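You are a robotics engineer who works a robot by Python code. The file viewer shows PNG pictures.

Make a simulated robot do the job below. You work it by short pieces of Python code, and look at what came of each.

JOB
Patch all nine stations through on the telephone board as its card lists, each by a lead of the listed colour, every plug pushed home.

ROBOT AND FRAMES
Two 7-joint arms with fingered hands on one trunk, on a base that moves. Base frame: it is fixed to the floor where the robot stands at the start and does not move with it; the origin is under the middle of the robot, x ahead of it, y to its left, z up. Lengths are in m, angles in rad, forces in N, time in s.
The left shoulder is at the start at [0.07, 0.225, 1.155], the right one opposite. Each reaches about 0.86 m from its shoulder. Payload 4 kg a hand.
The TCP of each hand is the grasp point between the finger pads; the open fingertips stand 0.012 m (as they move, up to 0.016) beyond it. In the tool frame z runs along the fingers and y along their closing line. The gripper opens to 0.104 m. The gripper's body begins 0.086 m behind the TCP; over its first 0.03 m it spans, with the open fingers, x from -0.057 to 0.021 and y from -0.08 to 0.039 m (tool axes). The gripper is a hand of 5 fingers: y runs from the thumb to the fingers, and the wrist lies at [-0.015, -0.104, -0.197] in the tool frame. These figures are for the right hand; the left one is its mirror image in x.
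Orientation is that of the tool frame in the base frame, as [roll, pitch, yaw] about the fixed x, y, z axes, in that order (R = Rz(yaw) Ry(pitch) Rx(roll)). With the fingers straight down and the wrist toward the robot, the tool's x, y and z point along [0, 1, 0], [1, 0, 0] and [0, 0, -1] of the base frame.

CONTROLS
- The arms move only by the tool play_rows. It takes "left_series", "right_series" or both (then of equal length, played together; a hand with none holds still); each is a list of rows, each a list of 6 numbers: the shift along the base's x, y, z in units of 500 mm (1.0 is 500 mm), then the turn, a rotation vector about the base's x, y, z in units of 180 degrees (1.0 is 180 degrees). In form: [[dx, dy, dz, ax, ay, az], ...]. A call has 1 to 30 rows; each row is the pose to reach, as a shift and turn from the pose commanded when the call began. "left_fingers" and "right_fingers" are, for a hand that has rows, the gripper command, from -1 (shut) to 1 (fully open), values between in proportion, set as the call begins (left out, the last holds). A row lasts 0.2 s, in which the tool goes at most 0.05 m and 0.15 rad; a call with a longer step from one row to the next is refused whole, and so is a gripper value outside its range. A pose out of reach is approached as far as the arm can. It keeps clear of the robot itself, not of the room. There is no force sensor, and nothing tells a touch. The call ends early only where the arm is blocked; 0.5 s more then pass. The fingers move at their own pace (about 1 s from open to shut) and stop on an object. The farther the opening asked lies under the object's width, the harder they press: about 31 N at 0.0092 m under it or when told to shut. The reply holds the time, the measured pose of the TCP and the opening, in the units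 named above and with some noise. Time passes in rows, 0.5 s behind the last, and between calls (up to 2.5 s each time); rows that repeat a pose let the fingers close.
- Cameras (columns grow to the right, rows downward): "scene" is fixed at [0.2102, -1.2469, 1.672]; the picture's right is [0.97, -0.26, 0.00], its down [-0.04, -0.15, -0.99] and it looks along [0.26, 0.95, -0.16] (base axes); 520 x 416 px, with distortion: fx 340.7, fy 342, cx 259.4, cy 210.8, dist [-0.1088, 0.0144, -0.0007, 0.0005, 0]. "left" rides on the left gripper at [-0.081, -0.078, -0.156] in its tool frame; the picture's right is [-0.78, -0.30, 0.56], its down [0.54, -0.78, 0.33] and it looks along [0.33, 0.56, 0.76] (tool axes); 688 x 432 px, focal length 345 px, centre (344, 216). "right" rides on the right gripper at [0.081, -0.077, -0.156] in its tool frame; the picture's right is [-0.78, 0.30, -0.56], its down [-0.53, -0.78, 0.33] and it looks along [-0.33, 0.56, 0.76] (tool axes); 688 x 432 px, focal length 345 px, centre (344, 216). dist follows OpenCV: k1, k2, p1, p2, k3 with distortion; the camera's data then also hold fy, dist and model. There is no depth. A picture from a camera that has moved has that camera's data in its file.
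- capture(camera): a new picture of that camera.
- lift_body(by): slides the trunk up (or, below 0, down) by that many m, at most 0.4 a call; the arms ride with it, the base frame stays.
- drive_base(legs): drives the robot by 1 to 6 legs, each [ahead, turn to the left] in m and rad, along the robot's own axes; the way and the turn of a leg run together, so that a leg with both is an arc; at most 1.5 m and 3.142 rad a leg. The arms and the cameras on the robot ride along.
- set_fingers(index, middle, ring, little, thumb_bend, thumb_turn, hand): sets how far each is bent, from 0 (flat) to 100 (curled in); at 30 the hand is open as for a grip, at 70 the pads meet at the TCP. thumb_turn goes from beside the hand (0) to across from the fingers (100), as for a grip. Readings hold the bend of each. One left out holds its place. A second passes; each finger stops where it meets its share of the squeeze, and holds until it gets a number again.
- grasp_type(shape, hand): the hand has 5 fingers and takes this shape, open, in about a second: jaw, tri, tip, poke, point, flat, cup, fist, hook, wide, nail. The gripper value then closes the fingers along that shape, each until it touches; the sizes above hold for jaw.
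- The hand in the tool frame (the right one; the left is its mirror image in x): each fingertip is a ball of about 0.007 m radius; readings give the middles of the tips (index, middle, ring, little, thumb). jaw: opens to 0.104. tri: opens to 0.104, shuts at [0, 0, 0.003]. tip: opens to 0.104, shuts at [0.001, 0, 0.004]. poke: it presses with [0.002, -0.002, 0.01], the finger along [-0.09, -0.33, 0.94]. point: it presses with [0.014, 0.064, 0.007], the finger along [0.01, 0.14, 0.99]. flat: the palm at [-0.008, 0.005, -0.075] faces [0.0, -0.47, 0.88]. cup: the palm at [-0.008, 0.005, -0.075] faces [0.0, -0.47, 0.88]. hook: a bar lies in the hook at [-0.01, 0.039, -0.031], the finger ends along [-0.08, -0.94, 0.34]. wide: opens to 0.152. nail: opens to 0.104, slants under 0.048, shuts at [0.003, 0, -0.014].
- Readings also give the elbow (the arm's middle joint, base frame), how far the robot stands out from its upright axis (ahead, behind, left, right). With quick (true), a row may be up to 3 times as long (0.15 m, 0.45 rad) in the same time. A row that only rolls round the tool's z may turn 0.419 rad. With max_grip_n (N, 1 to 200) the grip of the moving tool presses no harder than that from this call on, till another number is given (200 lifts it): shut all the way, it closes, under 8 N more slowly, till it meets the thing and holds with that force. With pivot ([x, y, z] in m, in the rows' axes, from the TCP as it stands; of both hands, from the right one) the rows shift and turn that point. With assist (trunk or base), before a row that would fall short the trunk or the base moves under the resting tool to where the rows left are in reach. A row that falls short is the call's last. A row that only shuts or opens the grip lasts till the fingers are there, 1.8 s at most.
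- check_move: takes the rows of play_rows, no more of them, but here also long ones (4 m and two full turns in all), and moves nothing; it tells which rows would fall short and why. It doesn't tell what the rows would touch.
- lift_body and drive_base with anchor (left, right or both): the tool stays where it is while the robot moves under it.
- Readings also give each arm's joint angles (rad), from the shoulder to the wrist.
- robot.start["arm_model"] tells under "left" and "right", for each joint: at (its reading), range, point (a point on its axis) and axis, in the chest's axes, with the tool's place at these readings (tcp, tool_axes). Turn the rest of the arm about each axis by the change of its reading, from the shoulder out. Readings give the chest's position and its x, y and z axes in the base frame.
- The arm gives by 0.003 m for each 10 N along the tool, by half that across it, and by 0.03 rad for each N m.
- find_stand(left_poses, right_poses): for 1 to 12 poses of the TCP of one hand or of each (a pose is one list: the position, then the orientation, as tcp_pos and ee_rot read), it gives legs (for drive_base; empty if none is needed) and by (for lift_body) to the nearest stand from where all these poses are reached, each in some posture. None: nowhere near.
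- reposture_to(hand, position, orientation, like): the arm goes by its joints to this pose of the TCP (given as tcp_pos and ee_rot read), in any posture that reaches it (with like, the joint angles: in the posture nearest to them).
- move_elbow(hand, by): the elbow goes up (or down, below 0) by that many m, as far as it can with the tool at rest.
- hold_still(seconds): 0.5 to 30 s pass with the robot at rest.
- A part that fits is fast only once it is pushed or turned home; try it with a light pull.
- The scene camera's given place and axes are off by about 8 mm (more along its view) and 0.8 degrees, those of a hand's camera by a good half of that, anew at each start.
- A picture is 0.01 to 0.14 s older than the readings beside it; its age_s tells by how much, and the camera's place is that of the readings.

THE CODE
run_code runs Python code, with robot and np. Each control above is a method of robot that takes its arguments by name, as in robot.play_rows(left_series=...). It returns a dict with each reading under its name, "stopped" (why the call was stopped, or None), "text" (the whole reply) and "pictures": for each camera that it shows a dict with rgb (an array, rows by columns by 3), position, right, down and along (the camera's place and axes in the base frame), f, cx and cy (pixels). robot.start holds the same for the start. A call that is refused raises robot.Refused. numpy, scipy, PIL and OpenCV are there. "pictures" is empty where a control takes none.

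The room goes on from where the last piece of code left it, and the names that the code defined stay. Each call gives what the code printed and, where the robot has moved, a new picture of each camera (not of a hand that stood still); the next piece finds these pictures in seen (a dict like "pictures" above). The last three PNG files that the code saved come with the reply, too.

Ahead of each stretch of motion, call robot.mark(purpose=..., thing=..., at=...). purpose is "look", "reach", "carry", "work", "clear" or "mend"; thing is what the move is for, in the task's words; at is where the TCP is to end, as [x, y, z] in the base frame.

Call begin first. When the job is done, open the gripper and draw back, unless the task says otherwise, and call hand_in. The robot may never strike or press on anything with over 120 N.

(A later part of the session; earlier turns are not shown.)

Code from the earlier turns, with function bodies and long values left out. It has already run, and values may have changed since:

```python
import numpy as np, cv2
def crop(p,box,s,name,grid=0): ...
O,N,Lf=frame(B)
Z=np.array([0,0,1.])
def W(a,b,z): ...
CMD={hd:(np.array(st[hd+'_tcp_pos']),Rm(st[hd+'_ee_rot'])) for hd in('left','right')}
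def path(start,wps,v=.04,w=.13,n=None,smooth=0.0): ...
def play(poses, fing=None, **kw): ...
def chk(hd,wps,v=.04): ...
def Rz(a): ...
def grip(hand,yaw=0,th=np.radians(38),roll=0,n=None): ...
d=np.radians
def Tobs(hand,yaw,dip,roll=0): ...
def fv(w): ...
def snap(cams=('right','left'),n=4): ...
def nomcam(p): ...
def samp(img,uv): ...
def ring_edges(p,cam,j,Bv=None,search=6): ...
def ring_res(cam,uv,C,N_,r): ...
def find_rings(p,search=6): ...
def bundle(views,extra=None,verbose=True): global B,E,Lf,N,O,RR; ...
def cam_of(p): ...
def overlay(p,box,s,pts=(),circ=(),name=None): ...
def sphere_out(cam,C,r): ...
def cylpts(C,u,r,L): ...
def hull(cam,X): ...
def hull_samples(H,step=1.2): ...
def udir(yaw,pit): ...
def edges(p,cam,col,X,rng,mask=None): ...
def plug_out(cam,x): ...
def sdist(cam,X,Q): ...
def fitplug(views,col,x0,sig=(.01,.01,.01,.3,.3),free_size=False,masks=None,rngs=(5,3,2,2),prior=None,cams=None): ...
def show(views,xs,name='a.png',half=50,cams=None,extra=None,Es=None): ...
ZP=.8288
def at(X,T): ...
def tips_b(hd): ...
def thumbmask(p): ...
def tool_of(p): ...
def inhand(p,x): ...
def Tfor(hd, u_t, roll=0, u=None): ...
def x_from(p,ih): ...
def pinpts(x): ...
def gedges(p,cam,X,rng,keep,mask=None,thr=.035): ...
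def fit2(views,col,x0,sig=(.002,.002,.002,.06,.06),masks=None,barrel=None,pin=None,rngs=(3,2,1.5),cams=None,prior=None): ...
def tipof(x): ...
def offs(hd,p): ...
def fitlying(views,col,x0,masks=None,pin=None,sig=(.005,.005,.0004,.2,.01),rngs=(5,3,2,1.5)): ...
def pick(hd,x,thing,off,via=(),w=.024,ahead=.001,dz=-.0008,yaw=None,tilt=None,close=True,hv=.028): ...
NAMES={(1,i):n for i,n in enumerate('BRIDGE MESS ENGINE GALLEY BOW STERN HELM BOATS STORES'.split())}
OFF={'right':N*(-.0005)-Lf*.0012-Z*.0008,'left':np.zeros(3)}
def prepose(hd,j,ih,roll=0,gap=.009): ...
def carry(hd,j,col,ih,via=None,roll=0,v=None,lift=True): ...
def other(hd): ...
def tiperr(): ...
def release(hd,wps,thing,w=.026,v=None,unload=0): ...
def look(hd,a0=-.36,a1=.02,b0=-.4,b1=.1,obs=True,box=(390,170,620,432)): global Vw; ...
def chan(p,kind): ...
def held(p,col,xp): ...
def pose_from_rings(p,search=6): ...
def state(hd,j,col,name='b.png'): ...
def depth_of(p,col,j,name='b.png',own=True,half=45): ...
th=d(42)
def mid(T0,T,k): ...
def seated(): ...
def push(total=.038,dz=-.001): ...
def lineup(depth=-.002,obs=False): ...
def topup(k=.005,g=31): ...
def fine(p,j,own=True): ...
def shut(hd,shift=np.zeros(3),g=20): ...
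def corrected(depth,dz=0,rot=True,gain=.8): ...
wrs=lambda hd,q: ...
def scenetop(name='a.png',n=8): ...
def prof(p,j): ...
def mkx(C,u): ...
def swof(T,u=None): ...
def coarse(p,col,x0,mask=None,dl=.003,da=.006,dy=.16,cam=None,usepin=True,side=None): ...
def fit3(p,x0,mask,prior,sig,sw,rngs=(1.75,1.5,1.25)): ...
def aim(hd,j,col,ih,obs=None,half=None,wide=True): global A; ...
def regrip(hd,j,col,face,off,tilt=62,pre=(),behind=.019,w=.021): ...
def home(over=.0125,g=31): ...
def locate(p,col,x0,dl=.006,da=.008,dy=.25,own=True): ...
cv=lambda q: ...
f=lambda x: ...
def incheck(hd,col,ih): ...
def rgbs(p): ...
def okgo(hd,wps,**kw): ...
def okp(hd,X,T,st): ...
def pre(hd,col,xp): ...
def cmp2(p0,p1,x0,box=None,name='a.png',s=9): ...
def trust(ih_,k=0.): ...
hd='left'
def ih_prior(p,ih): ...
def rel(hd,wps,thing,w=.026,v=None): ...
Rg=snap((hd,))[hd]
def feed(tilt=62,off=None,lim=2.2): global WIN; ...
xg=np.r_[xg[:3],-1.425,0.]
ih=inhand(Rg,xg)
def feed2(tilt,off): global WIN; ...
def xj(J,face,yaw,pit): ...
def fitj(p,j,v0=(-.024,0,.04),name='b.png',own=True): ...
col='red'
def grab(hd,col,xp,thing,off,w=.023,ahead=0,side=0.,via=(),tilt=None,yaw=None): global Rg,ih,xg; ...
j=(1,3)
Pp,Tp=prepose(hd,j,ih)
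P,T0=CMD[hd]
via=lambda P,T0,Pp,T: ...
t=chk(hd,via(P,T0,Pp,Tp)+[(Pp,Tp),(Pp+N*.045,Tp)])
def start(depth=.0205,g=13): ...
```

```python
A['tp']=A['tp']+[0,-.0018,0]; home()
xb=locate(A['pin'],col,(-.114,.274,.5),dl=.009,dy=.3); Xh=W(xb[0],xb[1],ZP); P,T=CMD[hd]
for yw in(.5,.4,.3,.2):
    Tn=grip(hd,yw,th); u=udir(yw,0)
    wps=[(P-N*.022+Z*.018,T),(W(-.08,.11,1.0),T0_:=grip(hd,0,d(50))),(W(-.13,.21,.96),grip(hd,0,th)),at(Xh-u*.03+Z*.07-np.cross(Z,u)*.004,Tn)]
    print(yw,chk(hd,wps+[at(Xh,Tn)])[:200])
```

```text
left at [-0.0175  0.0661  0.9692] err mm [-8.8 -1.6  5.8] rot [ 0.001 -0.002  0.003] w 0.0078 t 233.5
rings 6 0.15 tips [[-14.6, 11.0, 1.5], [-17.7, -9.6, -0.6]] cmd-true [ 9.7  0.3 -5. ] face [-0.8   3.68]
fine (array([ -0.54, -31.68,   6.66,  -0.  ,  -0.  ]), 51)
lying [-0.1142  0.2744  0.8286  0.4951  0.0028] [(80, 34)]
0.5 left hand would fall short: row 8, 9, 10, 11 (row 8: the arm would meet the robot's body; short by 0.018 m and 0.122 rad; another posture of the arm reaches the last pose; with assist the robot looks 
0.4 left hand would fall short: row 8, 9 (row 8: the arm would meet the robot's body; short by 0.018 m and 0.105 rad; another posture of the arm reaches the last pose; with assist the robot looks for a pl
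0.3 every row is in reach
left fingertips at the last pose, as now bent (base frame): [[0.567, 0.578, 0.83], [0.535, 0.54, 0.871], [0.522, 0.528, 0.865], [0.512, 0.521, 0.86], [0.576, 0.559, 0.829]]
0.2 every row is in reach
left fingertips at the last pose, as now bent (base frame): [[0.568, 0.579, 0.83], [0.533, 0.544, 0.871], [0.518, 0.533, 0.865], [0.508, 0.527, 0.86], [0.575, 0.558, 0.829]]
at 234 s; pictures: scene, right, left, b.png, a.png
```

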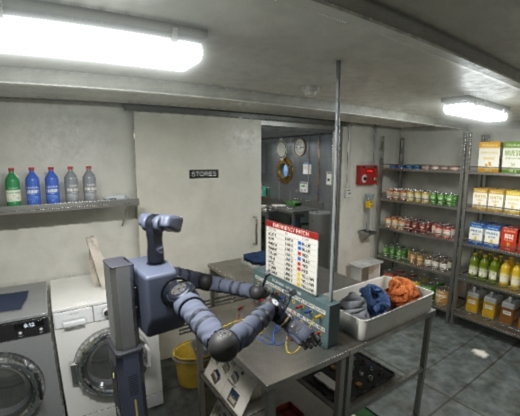

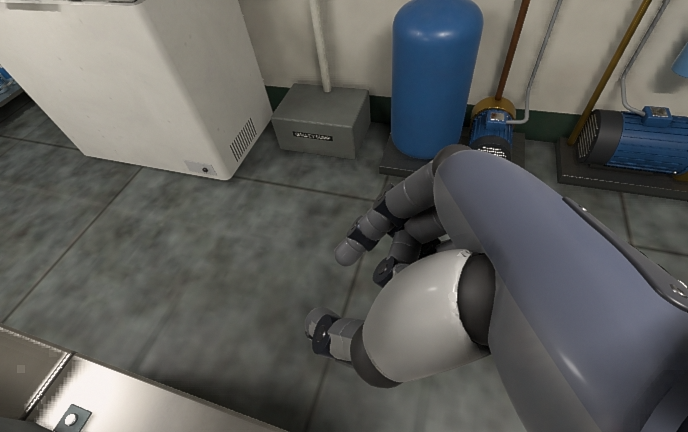

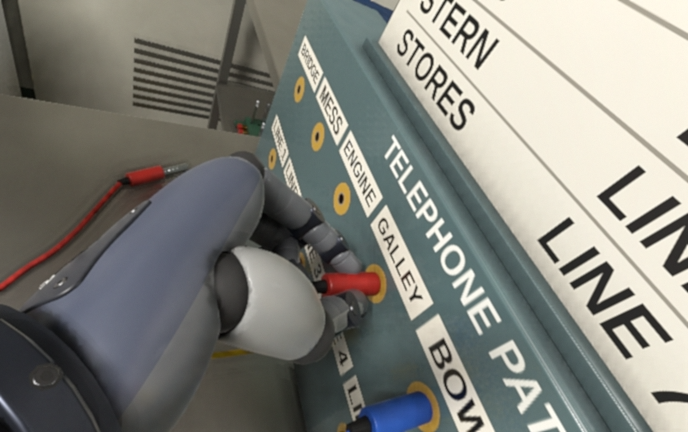

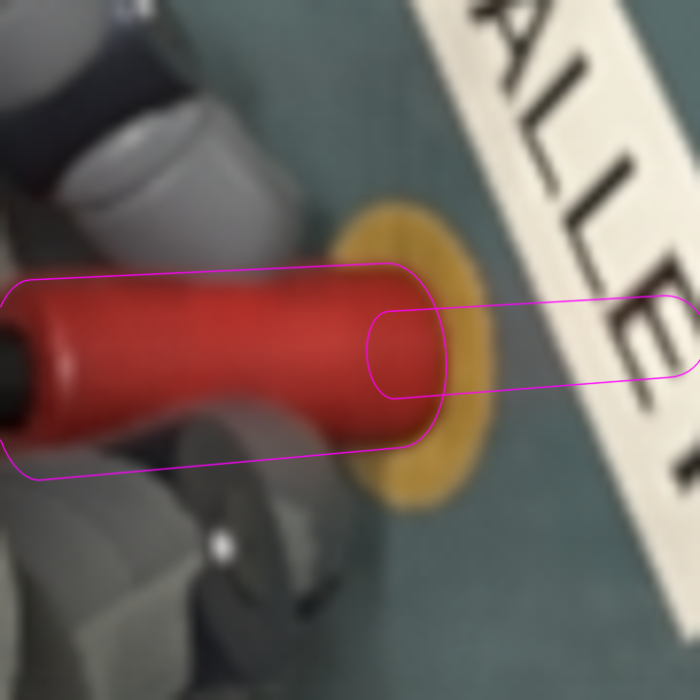

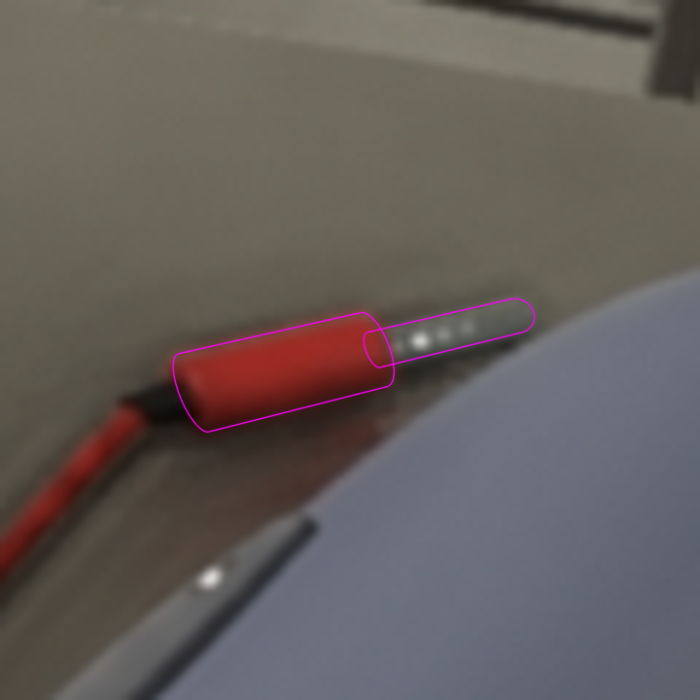

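```python
yw=.3; Tn=grip(hd,yw,th); u=udir(yw,0)
wps=[(W(-.08,.11,1.0),grip(hd,0,d(50))),(W(-.13,.21,.96),grip(hd,0,th)),at(Xh-u*.03+Z*.07-np.cross(Z,u)*.004,Tn)]
rel(hd,wps,'the red plug in GALLEY',w=.024,v=[.03,.045,.04])
look(hd,b0=.05,b1=.4,obs=False); xp=locate(Vw[hd],col,(xb[0],xb[1],xb[3])); o,_=offs(hd,Vw[hd]); print(o@N,o@Lf,o[2],len(Vw[hd]['rings']))
```

```text
left at [-0.0186  0.067   0.9685] err mm [-2.  -0.7  2.4] rot [ 0.002 -0.    -0.001] w 0.0076 t 234.2
left at [-0.1416  0.2599  0.9023] err mm [ 2.5 -1.6  0.9] rot [-0.002 -0.    -0.002] w 0.0252 t 237.1
lying [-0.1145  0.2737  0.8288  0.5108  0.003 ] [(45, 52)]
-4.395094840521319e-05 -1.9496100441104846e-05 0.0004726571192896767 3
at 237 s; pictures: scene, right, left, b.png, a.png
```

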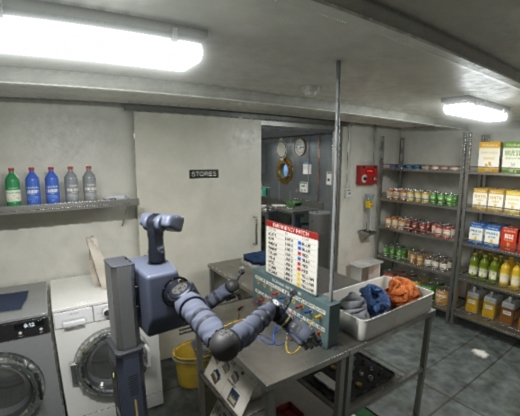

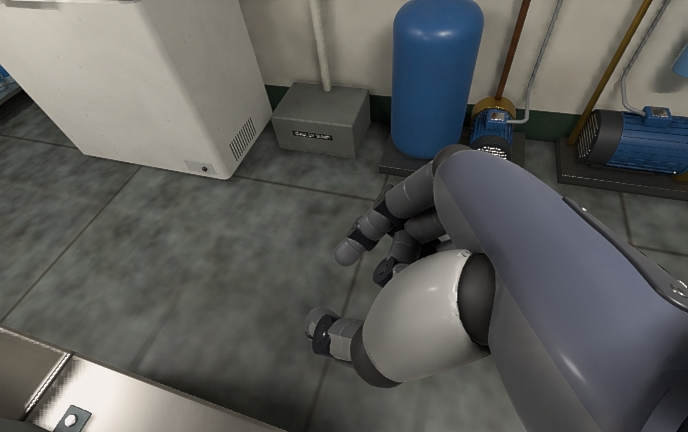

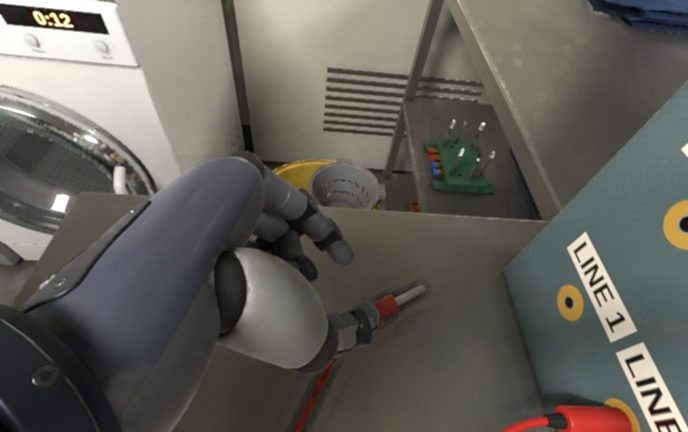

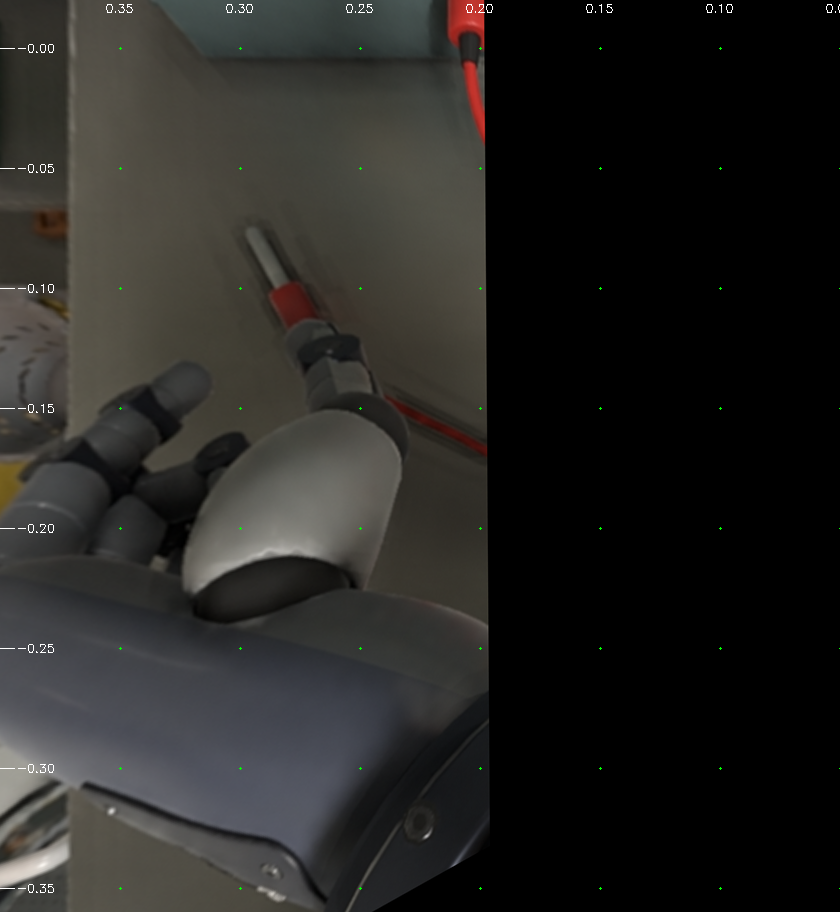

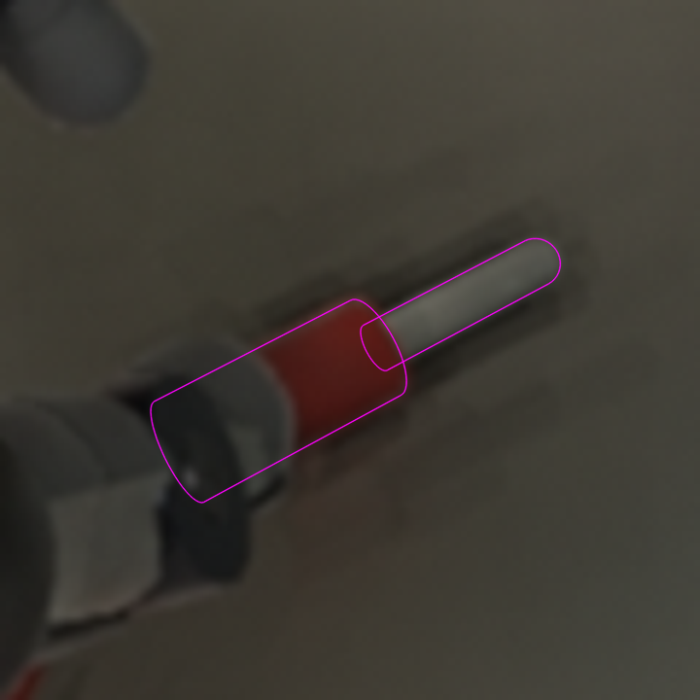

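```python
for yw in(.42,.36,.3):
    Tq=grip(hd,yw,th); t=chk(hd,[at(Xh+Z*.028,Tq),at(Xh-Z*.003,Tq)])
    if t.startswith('every'): break
print(yw); print(grab(hd,col,xp,'the red plug for BRIDGE',-N*.0005-Lf*.0005+Z*.0013,w=.024,yaw=max(.3,yw-.02)))
```

```text
0.42
left at [-0.1182  0.2738  0.8315] err mm [-1.  -1.5  2.2] rot [-0.001 -0.002  0.   ] w 0.0254 t 238.5
tips [[-0.1235, 0.2923, 0.8287], [-0.1081, 0.2572, 0.8306]]
rings 1 plug [-0.1138  0.2739  0.8282  0.5102 -0.0014] [(90, 65)] tips(along,left,up) [[-0.1, 22.0, 0.2], [-3.9, -16.1, 1.9]] off [-2.2 -0.8  2.4]
left at [-0.1178  0.2723  0.8326] err mm [-1.  -2.3  3.3] rot [-0.    -0.002 -0.002] w 0.0068 t 239.4
[[-0.0017, 0.0135, 0.0055], [-0.0011, -0.0125, 0.0033]]
held [-0.114   0.2743  0.8287  0.5143 -0.0242] [(68, 66)] ih (array([-0.0015, -0.0012,  0.0054]), array([-0.7213,  0.1161,  0.6828])) tips-plug (along,left,up) mm -0.5 1.8 0.7
True
at 239 s; pictures: scene, left, c.png
```

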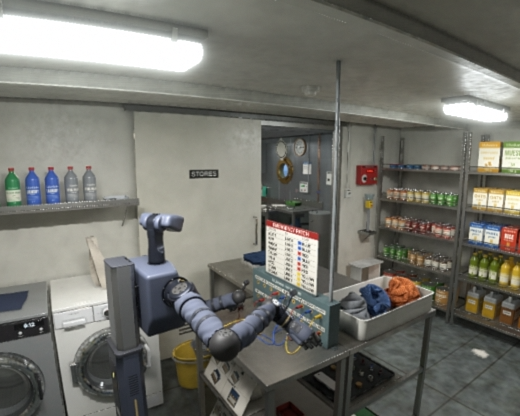

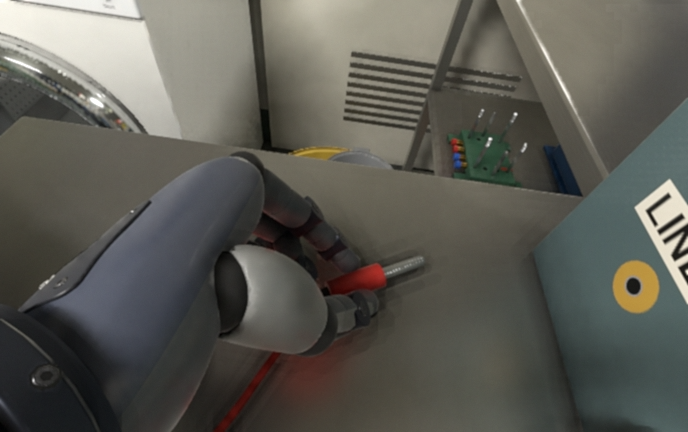

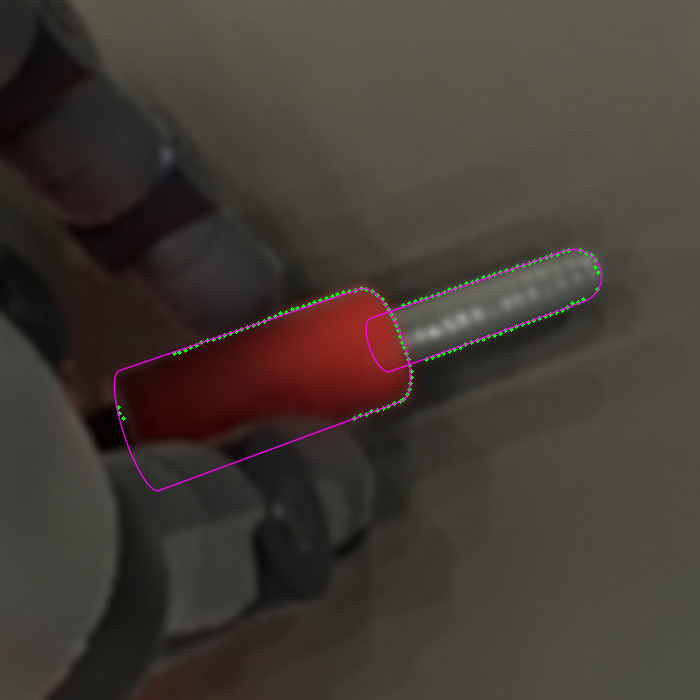

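```python
xg=np.r_[xg[:3],xg[3]-.006,-.008]; ih=inhand(Rg,xg); ih0=ih
ih=(ih[0],(lambda v:v/np.linalg.norm(v))(ih[1]*[1,.7,1]))
j=(1,0); Pp,Tp=prepose(hd,j,ih); P,T0=CMD[hd]
via=lambda P,T0,Pp,T:[(W(-.115,.268,.90),mid(T0,T,.5)),(Pp-N*.035-Z*.004,T)]
t=chk(hd,via(P,T0,Pp,Tp)+[(Pp,Tp),(Pp+N*.045,Tp)]); print(t[:300],NAMES[j]); assert t.startswith('every')
carry(hd,j,col,ih,via=via,roll=0,v=[.028,.028,.02]); cmp2(Rg,A['p'],xg,name='b.png'); s=scenetop('c.png')
```

```text
every row is in reach
left fingertips at the last pose, as now bent (base frame): [[0.672, 0.606, 0.966], [0.635, 0.579, 0.998], [0.618, 0.572, 0.993], [0.606, 0.568, 0.99], [0.678, 0.581, 0.967]] BRIDGE
left at [-0.057   0.2643  0.9681] err mm [ 0.7 -0.8  0.4] rot [ 0.002 -0.002 -0.003] w 0.0093 t 241.7
[[-0.0007, 0.0115, 0.0036], [-0.0002, -0.0113, 0.0028]]
rings (array([-2.4,  0. ,  0.5,  0.3, -0. , -0.1]), 0.15) 4
pred tip [-8.9 -0.6 -0.6] [-0.0018  0.0026]
    [-10.1  -2.   -0.9] [-0.0363  0.0048] (0.74, 0.82, 99) [-0.0012  0.0001 -0.0004 -0.0346 -0.0001]
    [-10.1  -1.9  -1. ] [-0.0343  0.0018] (0.75, 0.83, 96) [-0.0012  0.0001 -0.0004 -0.0324 -0.003 ]
    [-11.   -2.5   0.4] [-0.0447  0.0249] (0.75, 0.84, 89) [-0.0021 -0.     -0.0001 -0.0444  0.0193]
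    [-9.2 -3.7  3.1] [-0.0681  0.0796] (0.76, 0.74, 90) [-0.0001 -0.0002  0.0002 -0.0712  0.0722]
tip [-10.1  -2.   -0.9] [-0.0363  0.0048]
at 242 s; pictures: scene, left, a.png, b.png, c.png
```

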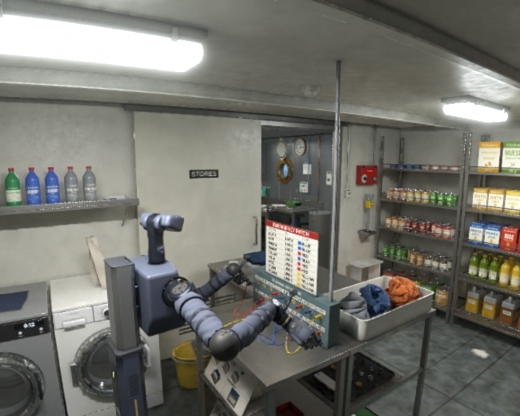

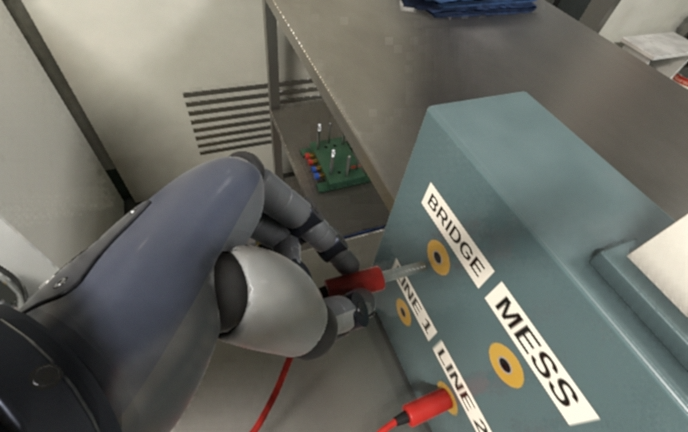

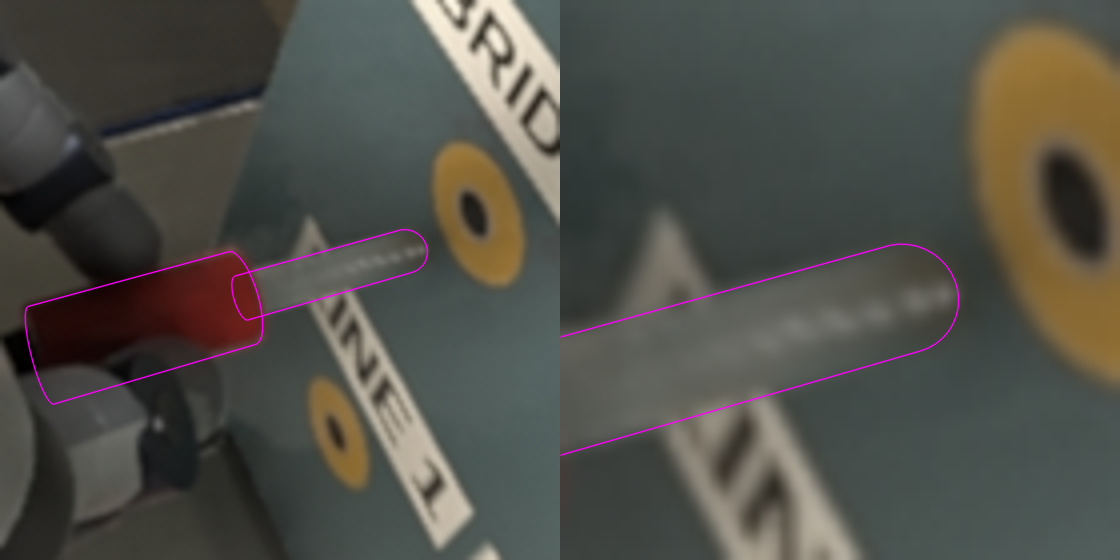

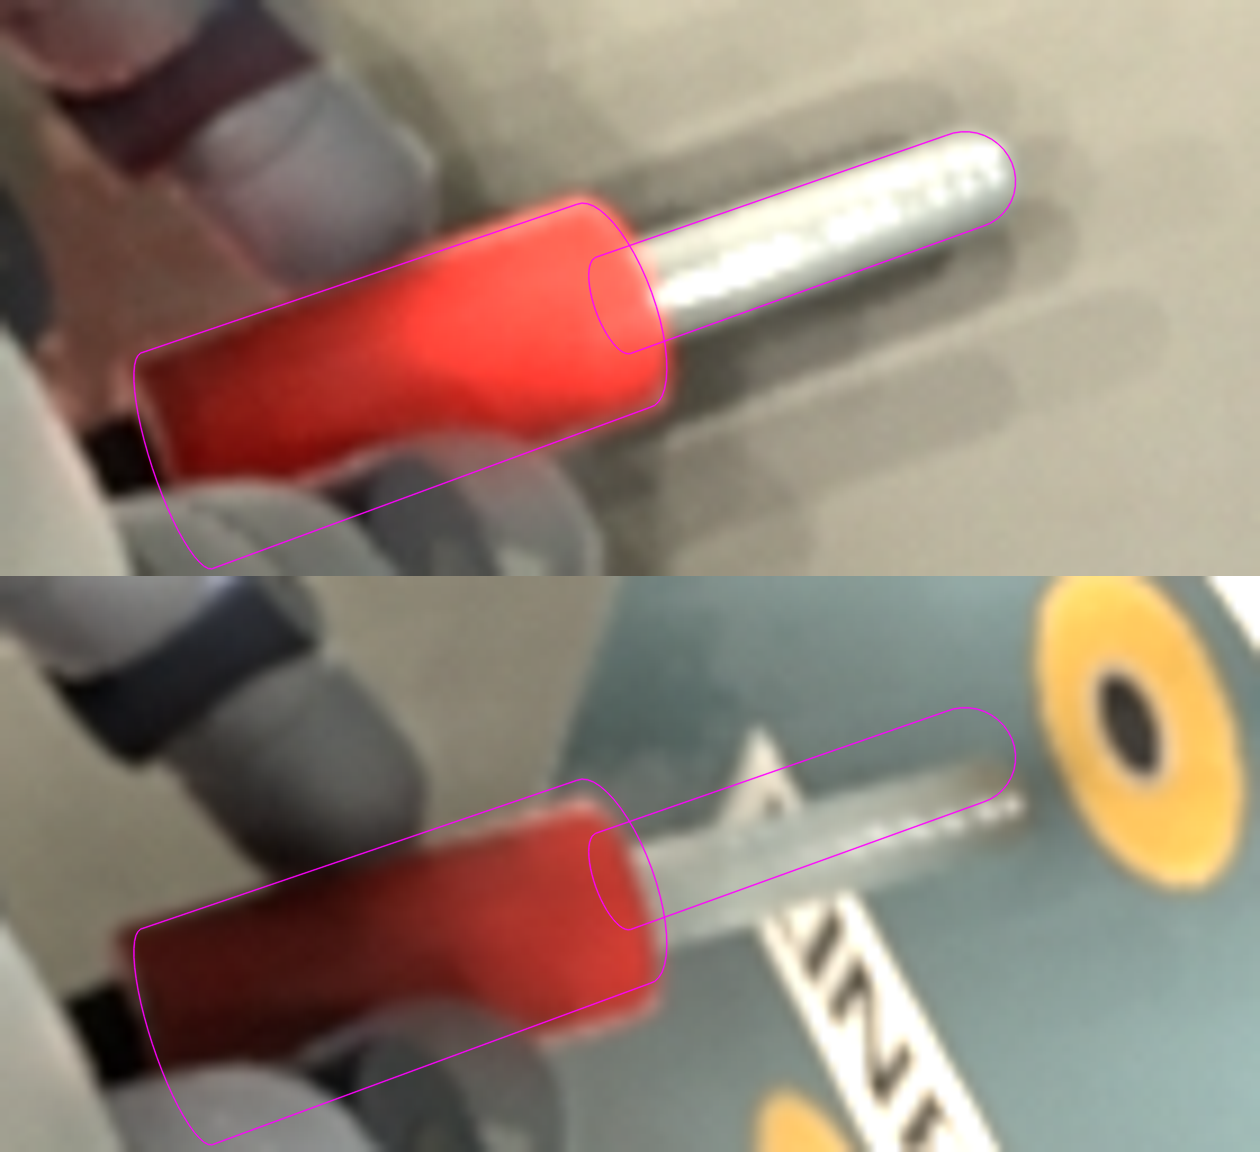

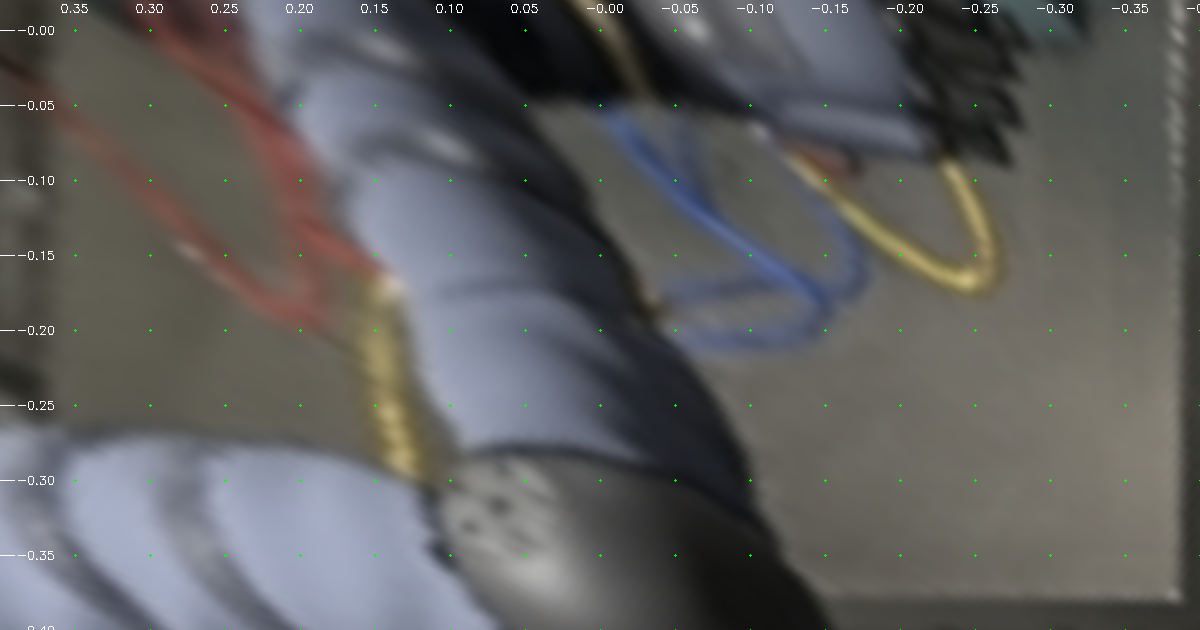

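```python
A['x']=(A['cands'][0]*2+A['cands'][2])/3; A['ih']=inhand(A['p'],A['x'])
feed(62,-Lf*.0015+Z*.0008-N*.0008,lim=2.0)
```

```text
left at [-0.0505  0.2653  0.9698] err mm [-1.1 -0.1  1.1] rot [-0.003  0.001 -0.004] w 0.0093 t 242.5
rings (array([-1.5,  0.4,  0.4,  0.1,  0.4,  0.3]), 0.16) 4
pred tip [-3.4 -0.1  0.2] [-0.0058 -0.0026]
    [-2.9  0.3 -0.7] [-0.0024 -0.0095] (1.16, 0.67, 93) [ 0.0005  0.0003 -0.0006  0.0037 -0.0068]
    [-2.9  0.2 -0.6] [-0.005 -0.008] (1.19, 0.66, 99) [ 0.0005  0.0003 -0.0006  0.001  -0.0054]
    [-3.   0.  -0.1] [-0.0079  0.    ] (1.18, 0.67, 95) [ 0.0004  0.0002 -0.0004 -0.0021  0.0025]
tip [-2.9  0.2 -0.6] [-0.005 -0.008]
left at [-0.0295  0.2648  0.97  ] err mm [-3.4 -0.2  2.4] rot [-0.001  0.001 -0.002] w 0.0103 t 244.0
[[-0.0002, 0.0109, 0.0032], [-0.0011, -0.011, 0.0027]]
rings 2 0.13 tips [[-27.6, 12.3, 1.4], [-28.2, -9.6, 2.3]] cmd-true [ 4.3  0.1 -1.9] face [-12.8    2.31]
left at [-0.0323  0.2654  0.9658] err mm [ 1.7 -0.1  0.2] rot [0. 0. 0.] w 0.0194 t 245.2
regrip rings 2 tips [[-30.7, 19.7, -1.3], [-31.0, -13.5, -1.8]] face (-13.0, 2.28)
at 245 s; pictures: scene, left, a.png, b.png, c.png
```

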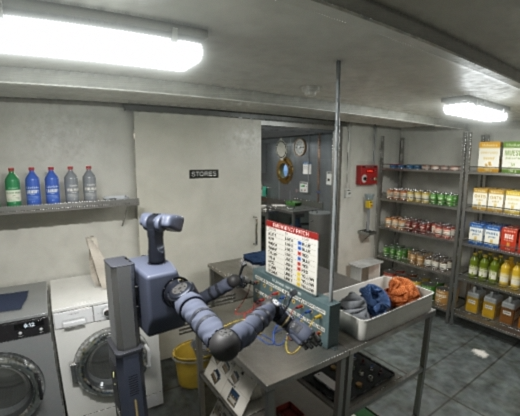

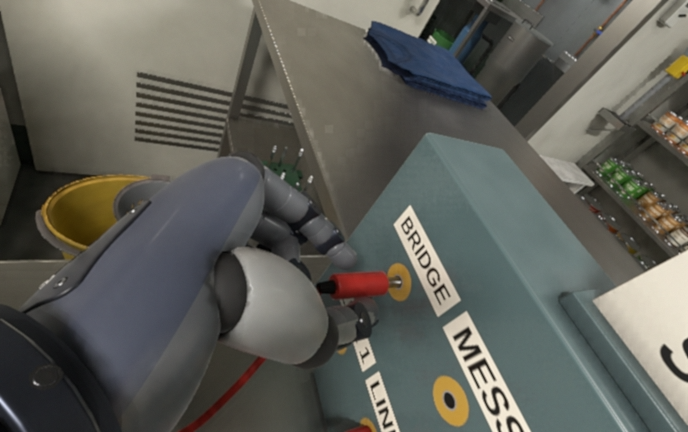

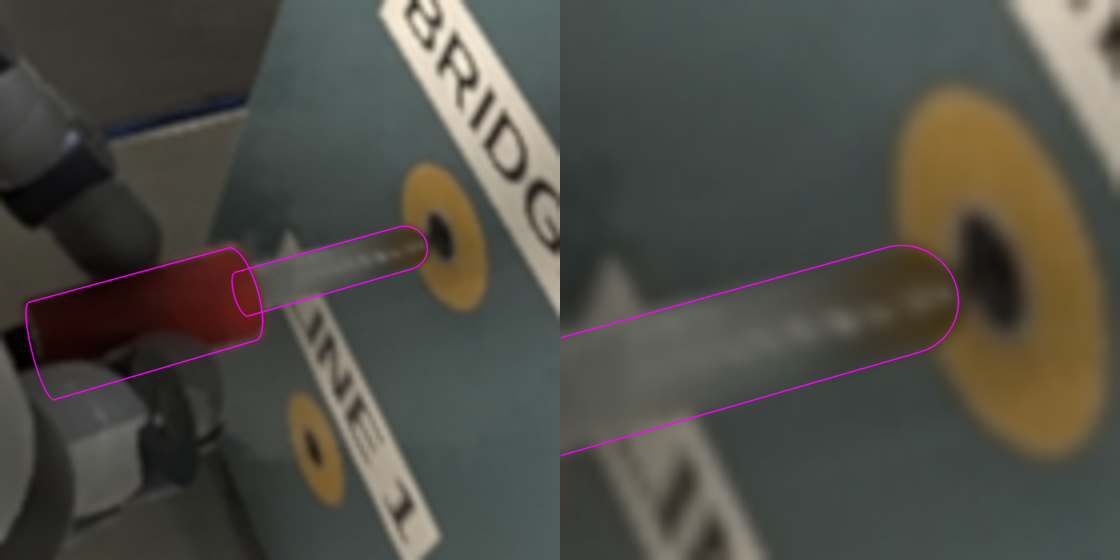

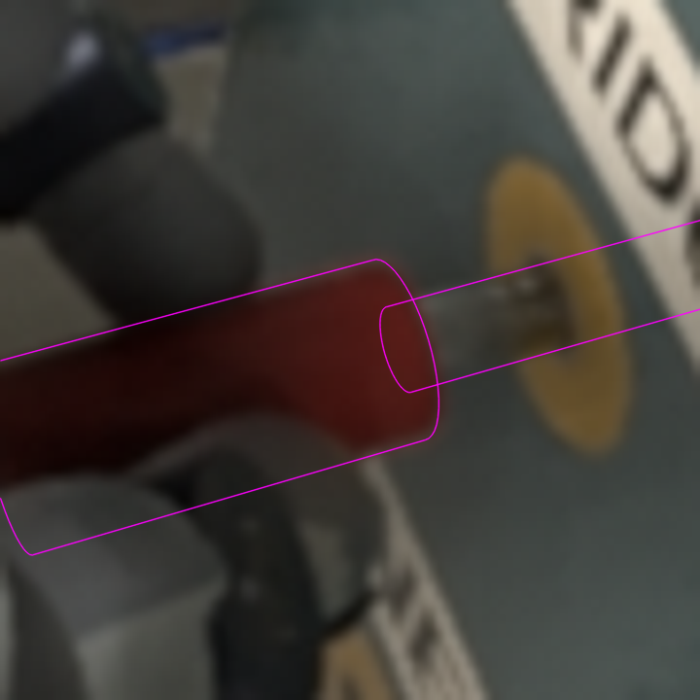

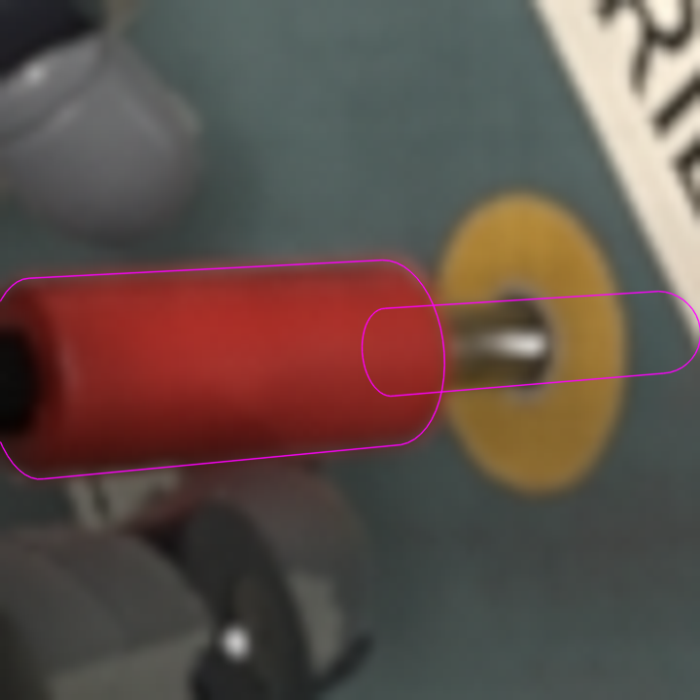

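```python
A['tp']=A['tp']+[0,-.0018,0]; home()
```

```text
left at [-0.018   0.2649  0.9675] err mm [-9.   0.3  3.5] rot [-0.002  0.001  0.005] w 0.0074 t 247.7
rings 2 0.12 tips [[-16.1, 13.3, -0.0], [-19.8, -9.5, -3.2]] cmd-true [10.6 -0.4 -3. ] face [-0.6  3.2]
fine (array([ -0.37, -31.2 ,   6.73,   0.23,   0.  ]), 77)
at 248 s; pictures: scene, left, b.png
```

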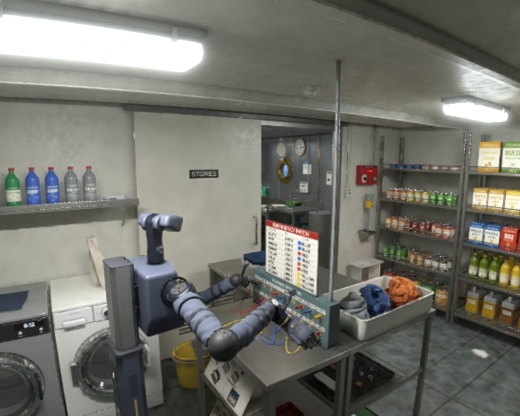

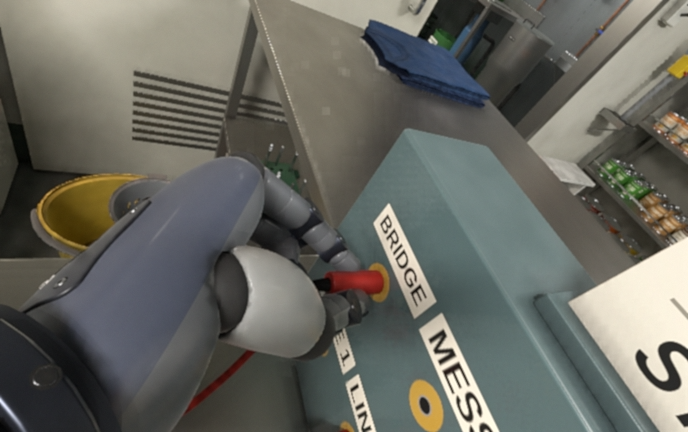

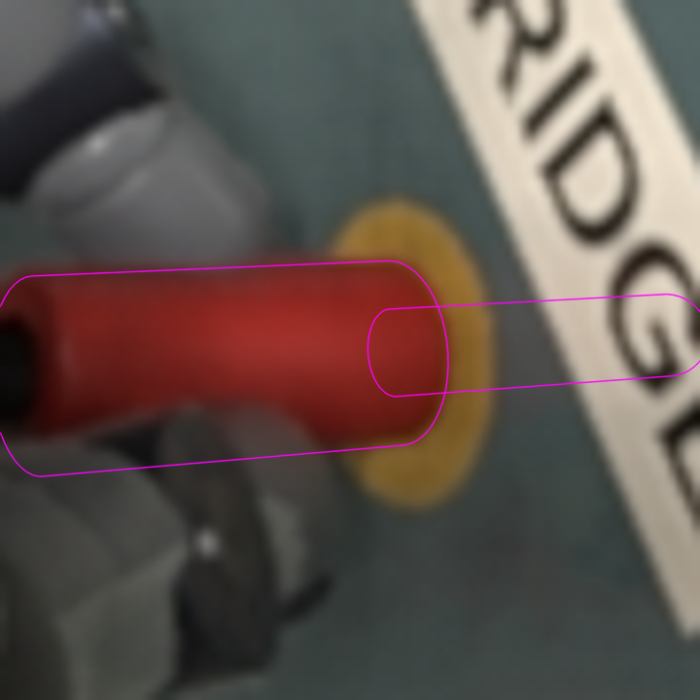

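```python
Tn=grip(hd,-.6,th)
wps=[(W(-.085,.264,1.0),grip(hd,0,d(52))),(W(-.17,.235,.985),grip(hd,-.3,d(44))),(W(-.22,.185,.95),Tn)]
rel(hd,wps,'the red plug in BRIDGE',w=.024,v=[.03,.04,.04])
look(hd,a0=-.38,b0=-.1,b1=.32,obs=False); crop(Vw[hd],(250,100,688,432),4,'a.png');
```

```text
left at [-0.0198  0.2642  0.9671] err mm [-2.7 -0.5  2.1] rot [-0.001 -0.002  0.002] w 0.0074 t 248.4
left at [-0.2217  0.1847  0.9494] err mm [-1.7 -0.3 -0.6] rot [ 0.    -0.004  0.003] w 0.0262 t 250.7
at 251 s; pictures: scene, left, b.png, a.png
```

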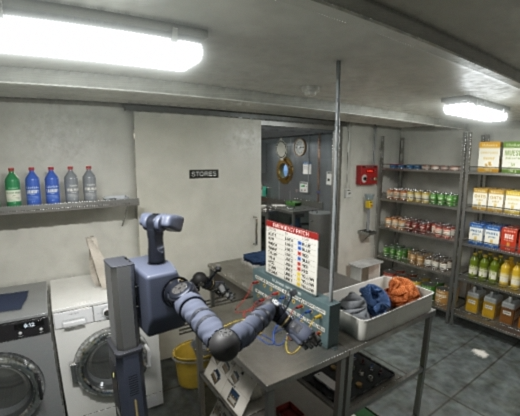

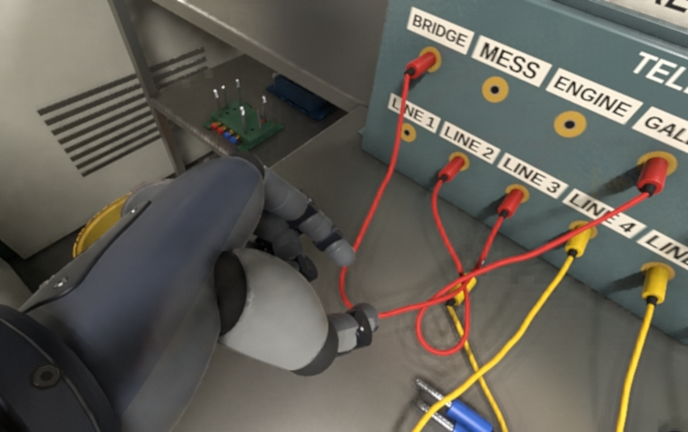

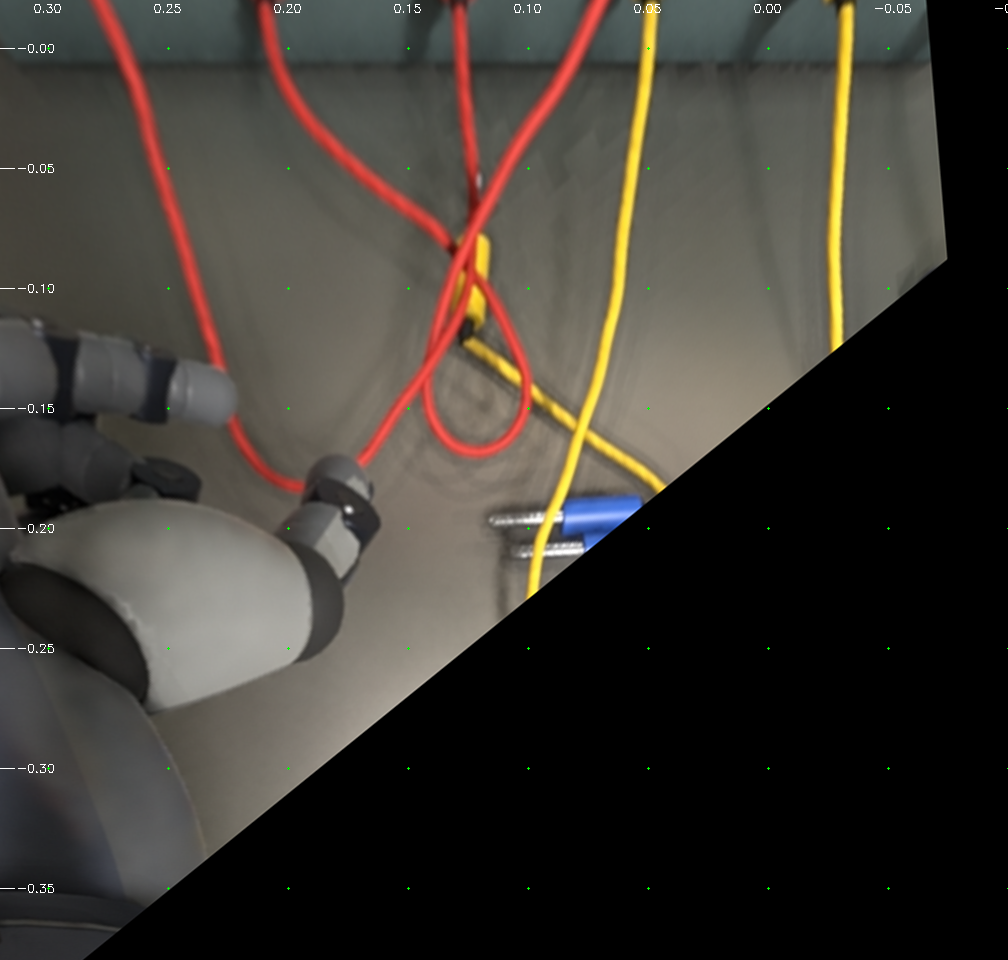

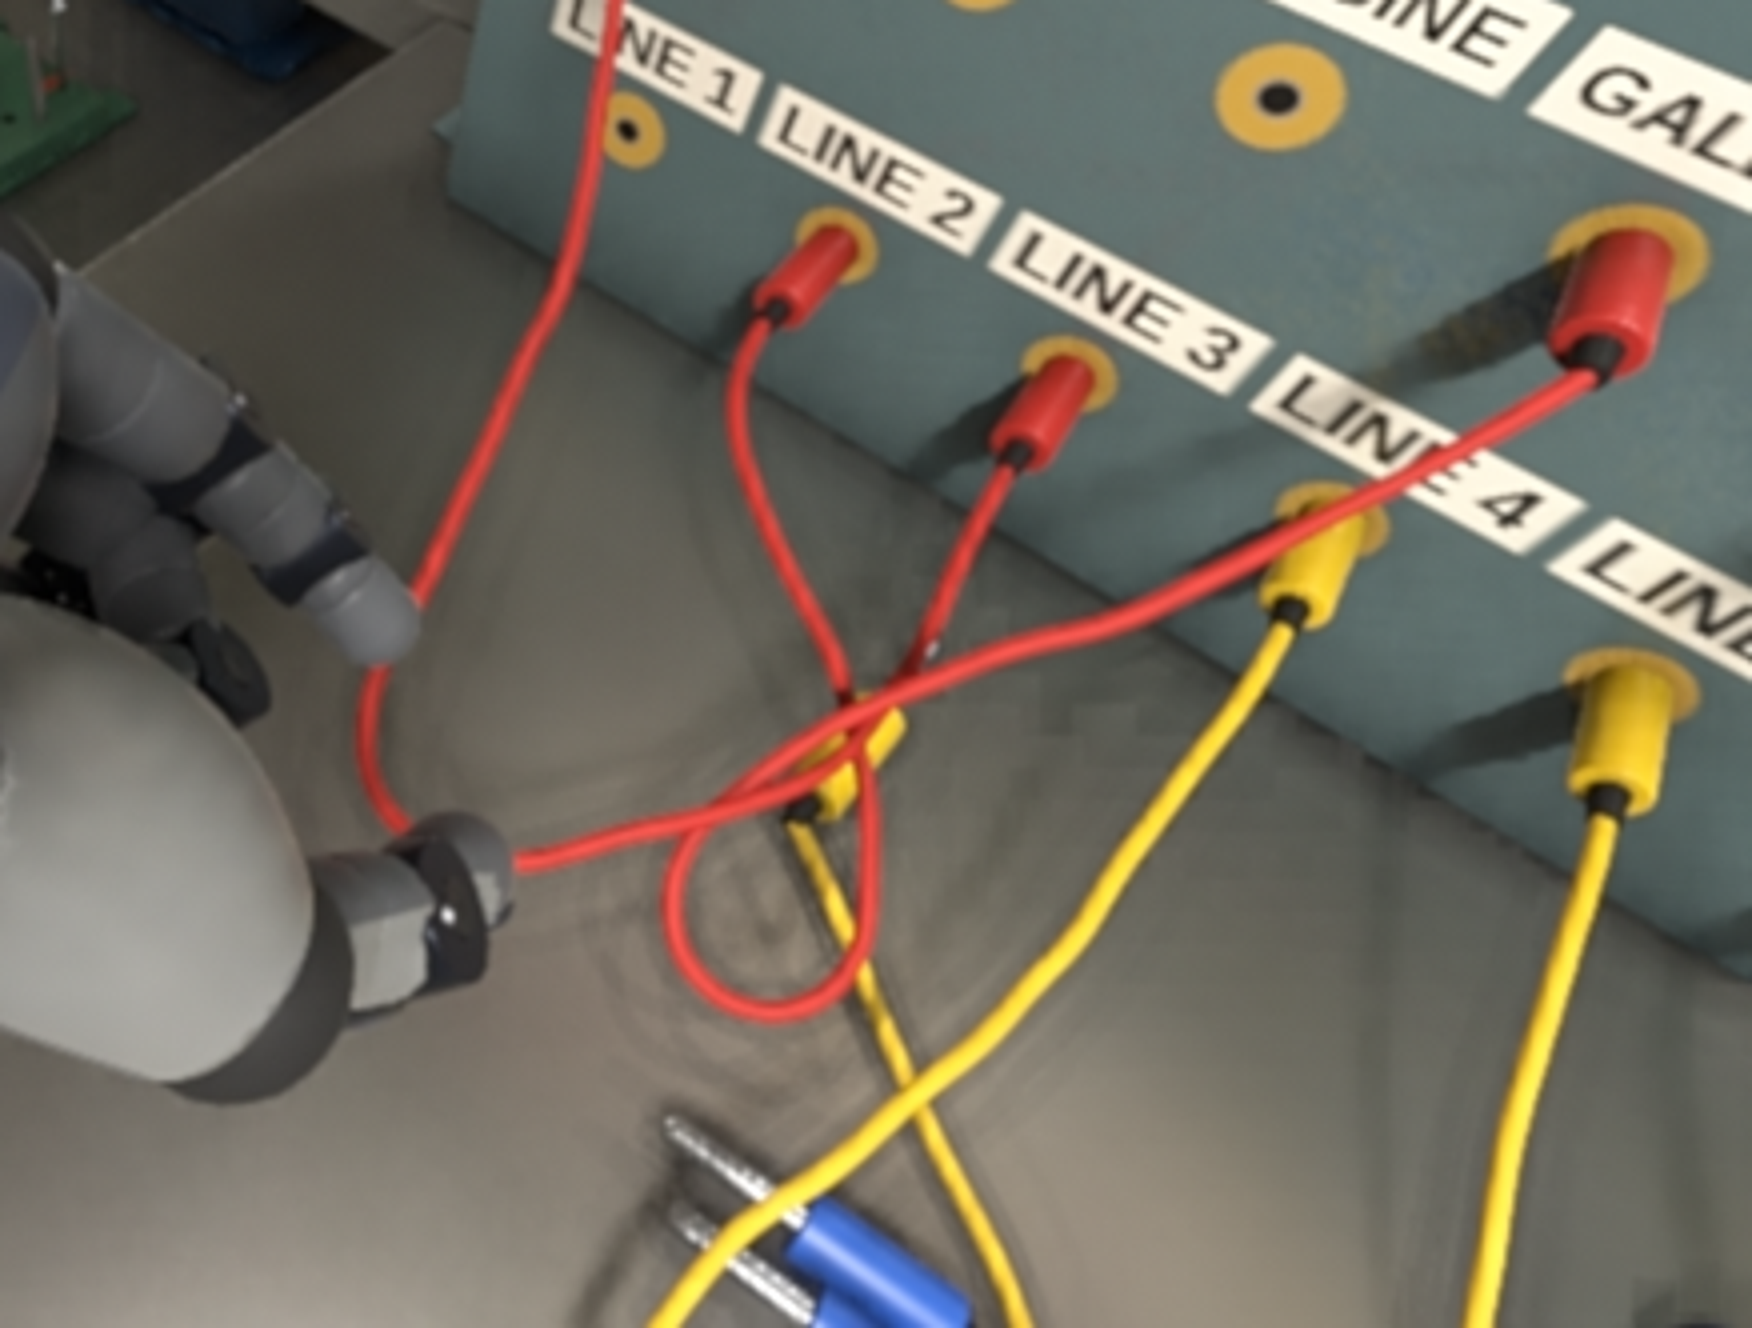

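```python
V1=Vw[hd]; col='yellow'
Tn=grip(hd,-.12,th); wps=[at(W(-.208,.152,.885),Tn)]
robot.mark(purpose='reach',thing='the yellow plug for MESS',at=wps[0][0].tolist()); okgo(hd,wps,v=.03)
look(hd,a0=-.38,b0=-.1,b1=.32,obs=False); V2=Vw[hd]; print(len(V2['rings'])); crop(V2,(250,100,688,432),4,'a.png');
```

```text
left at [-0.2113  0.1515  0.8881] err mm [-1.  -1.3  0.5] rot [ 0.003 -0.003  0.   ] w 0.0262 t 252.0
5
at 252 s; pictures: scene, left, b.png, a.png
```

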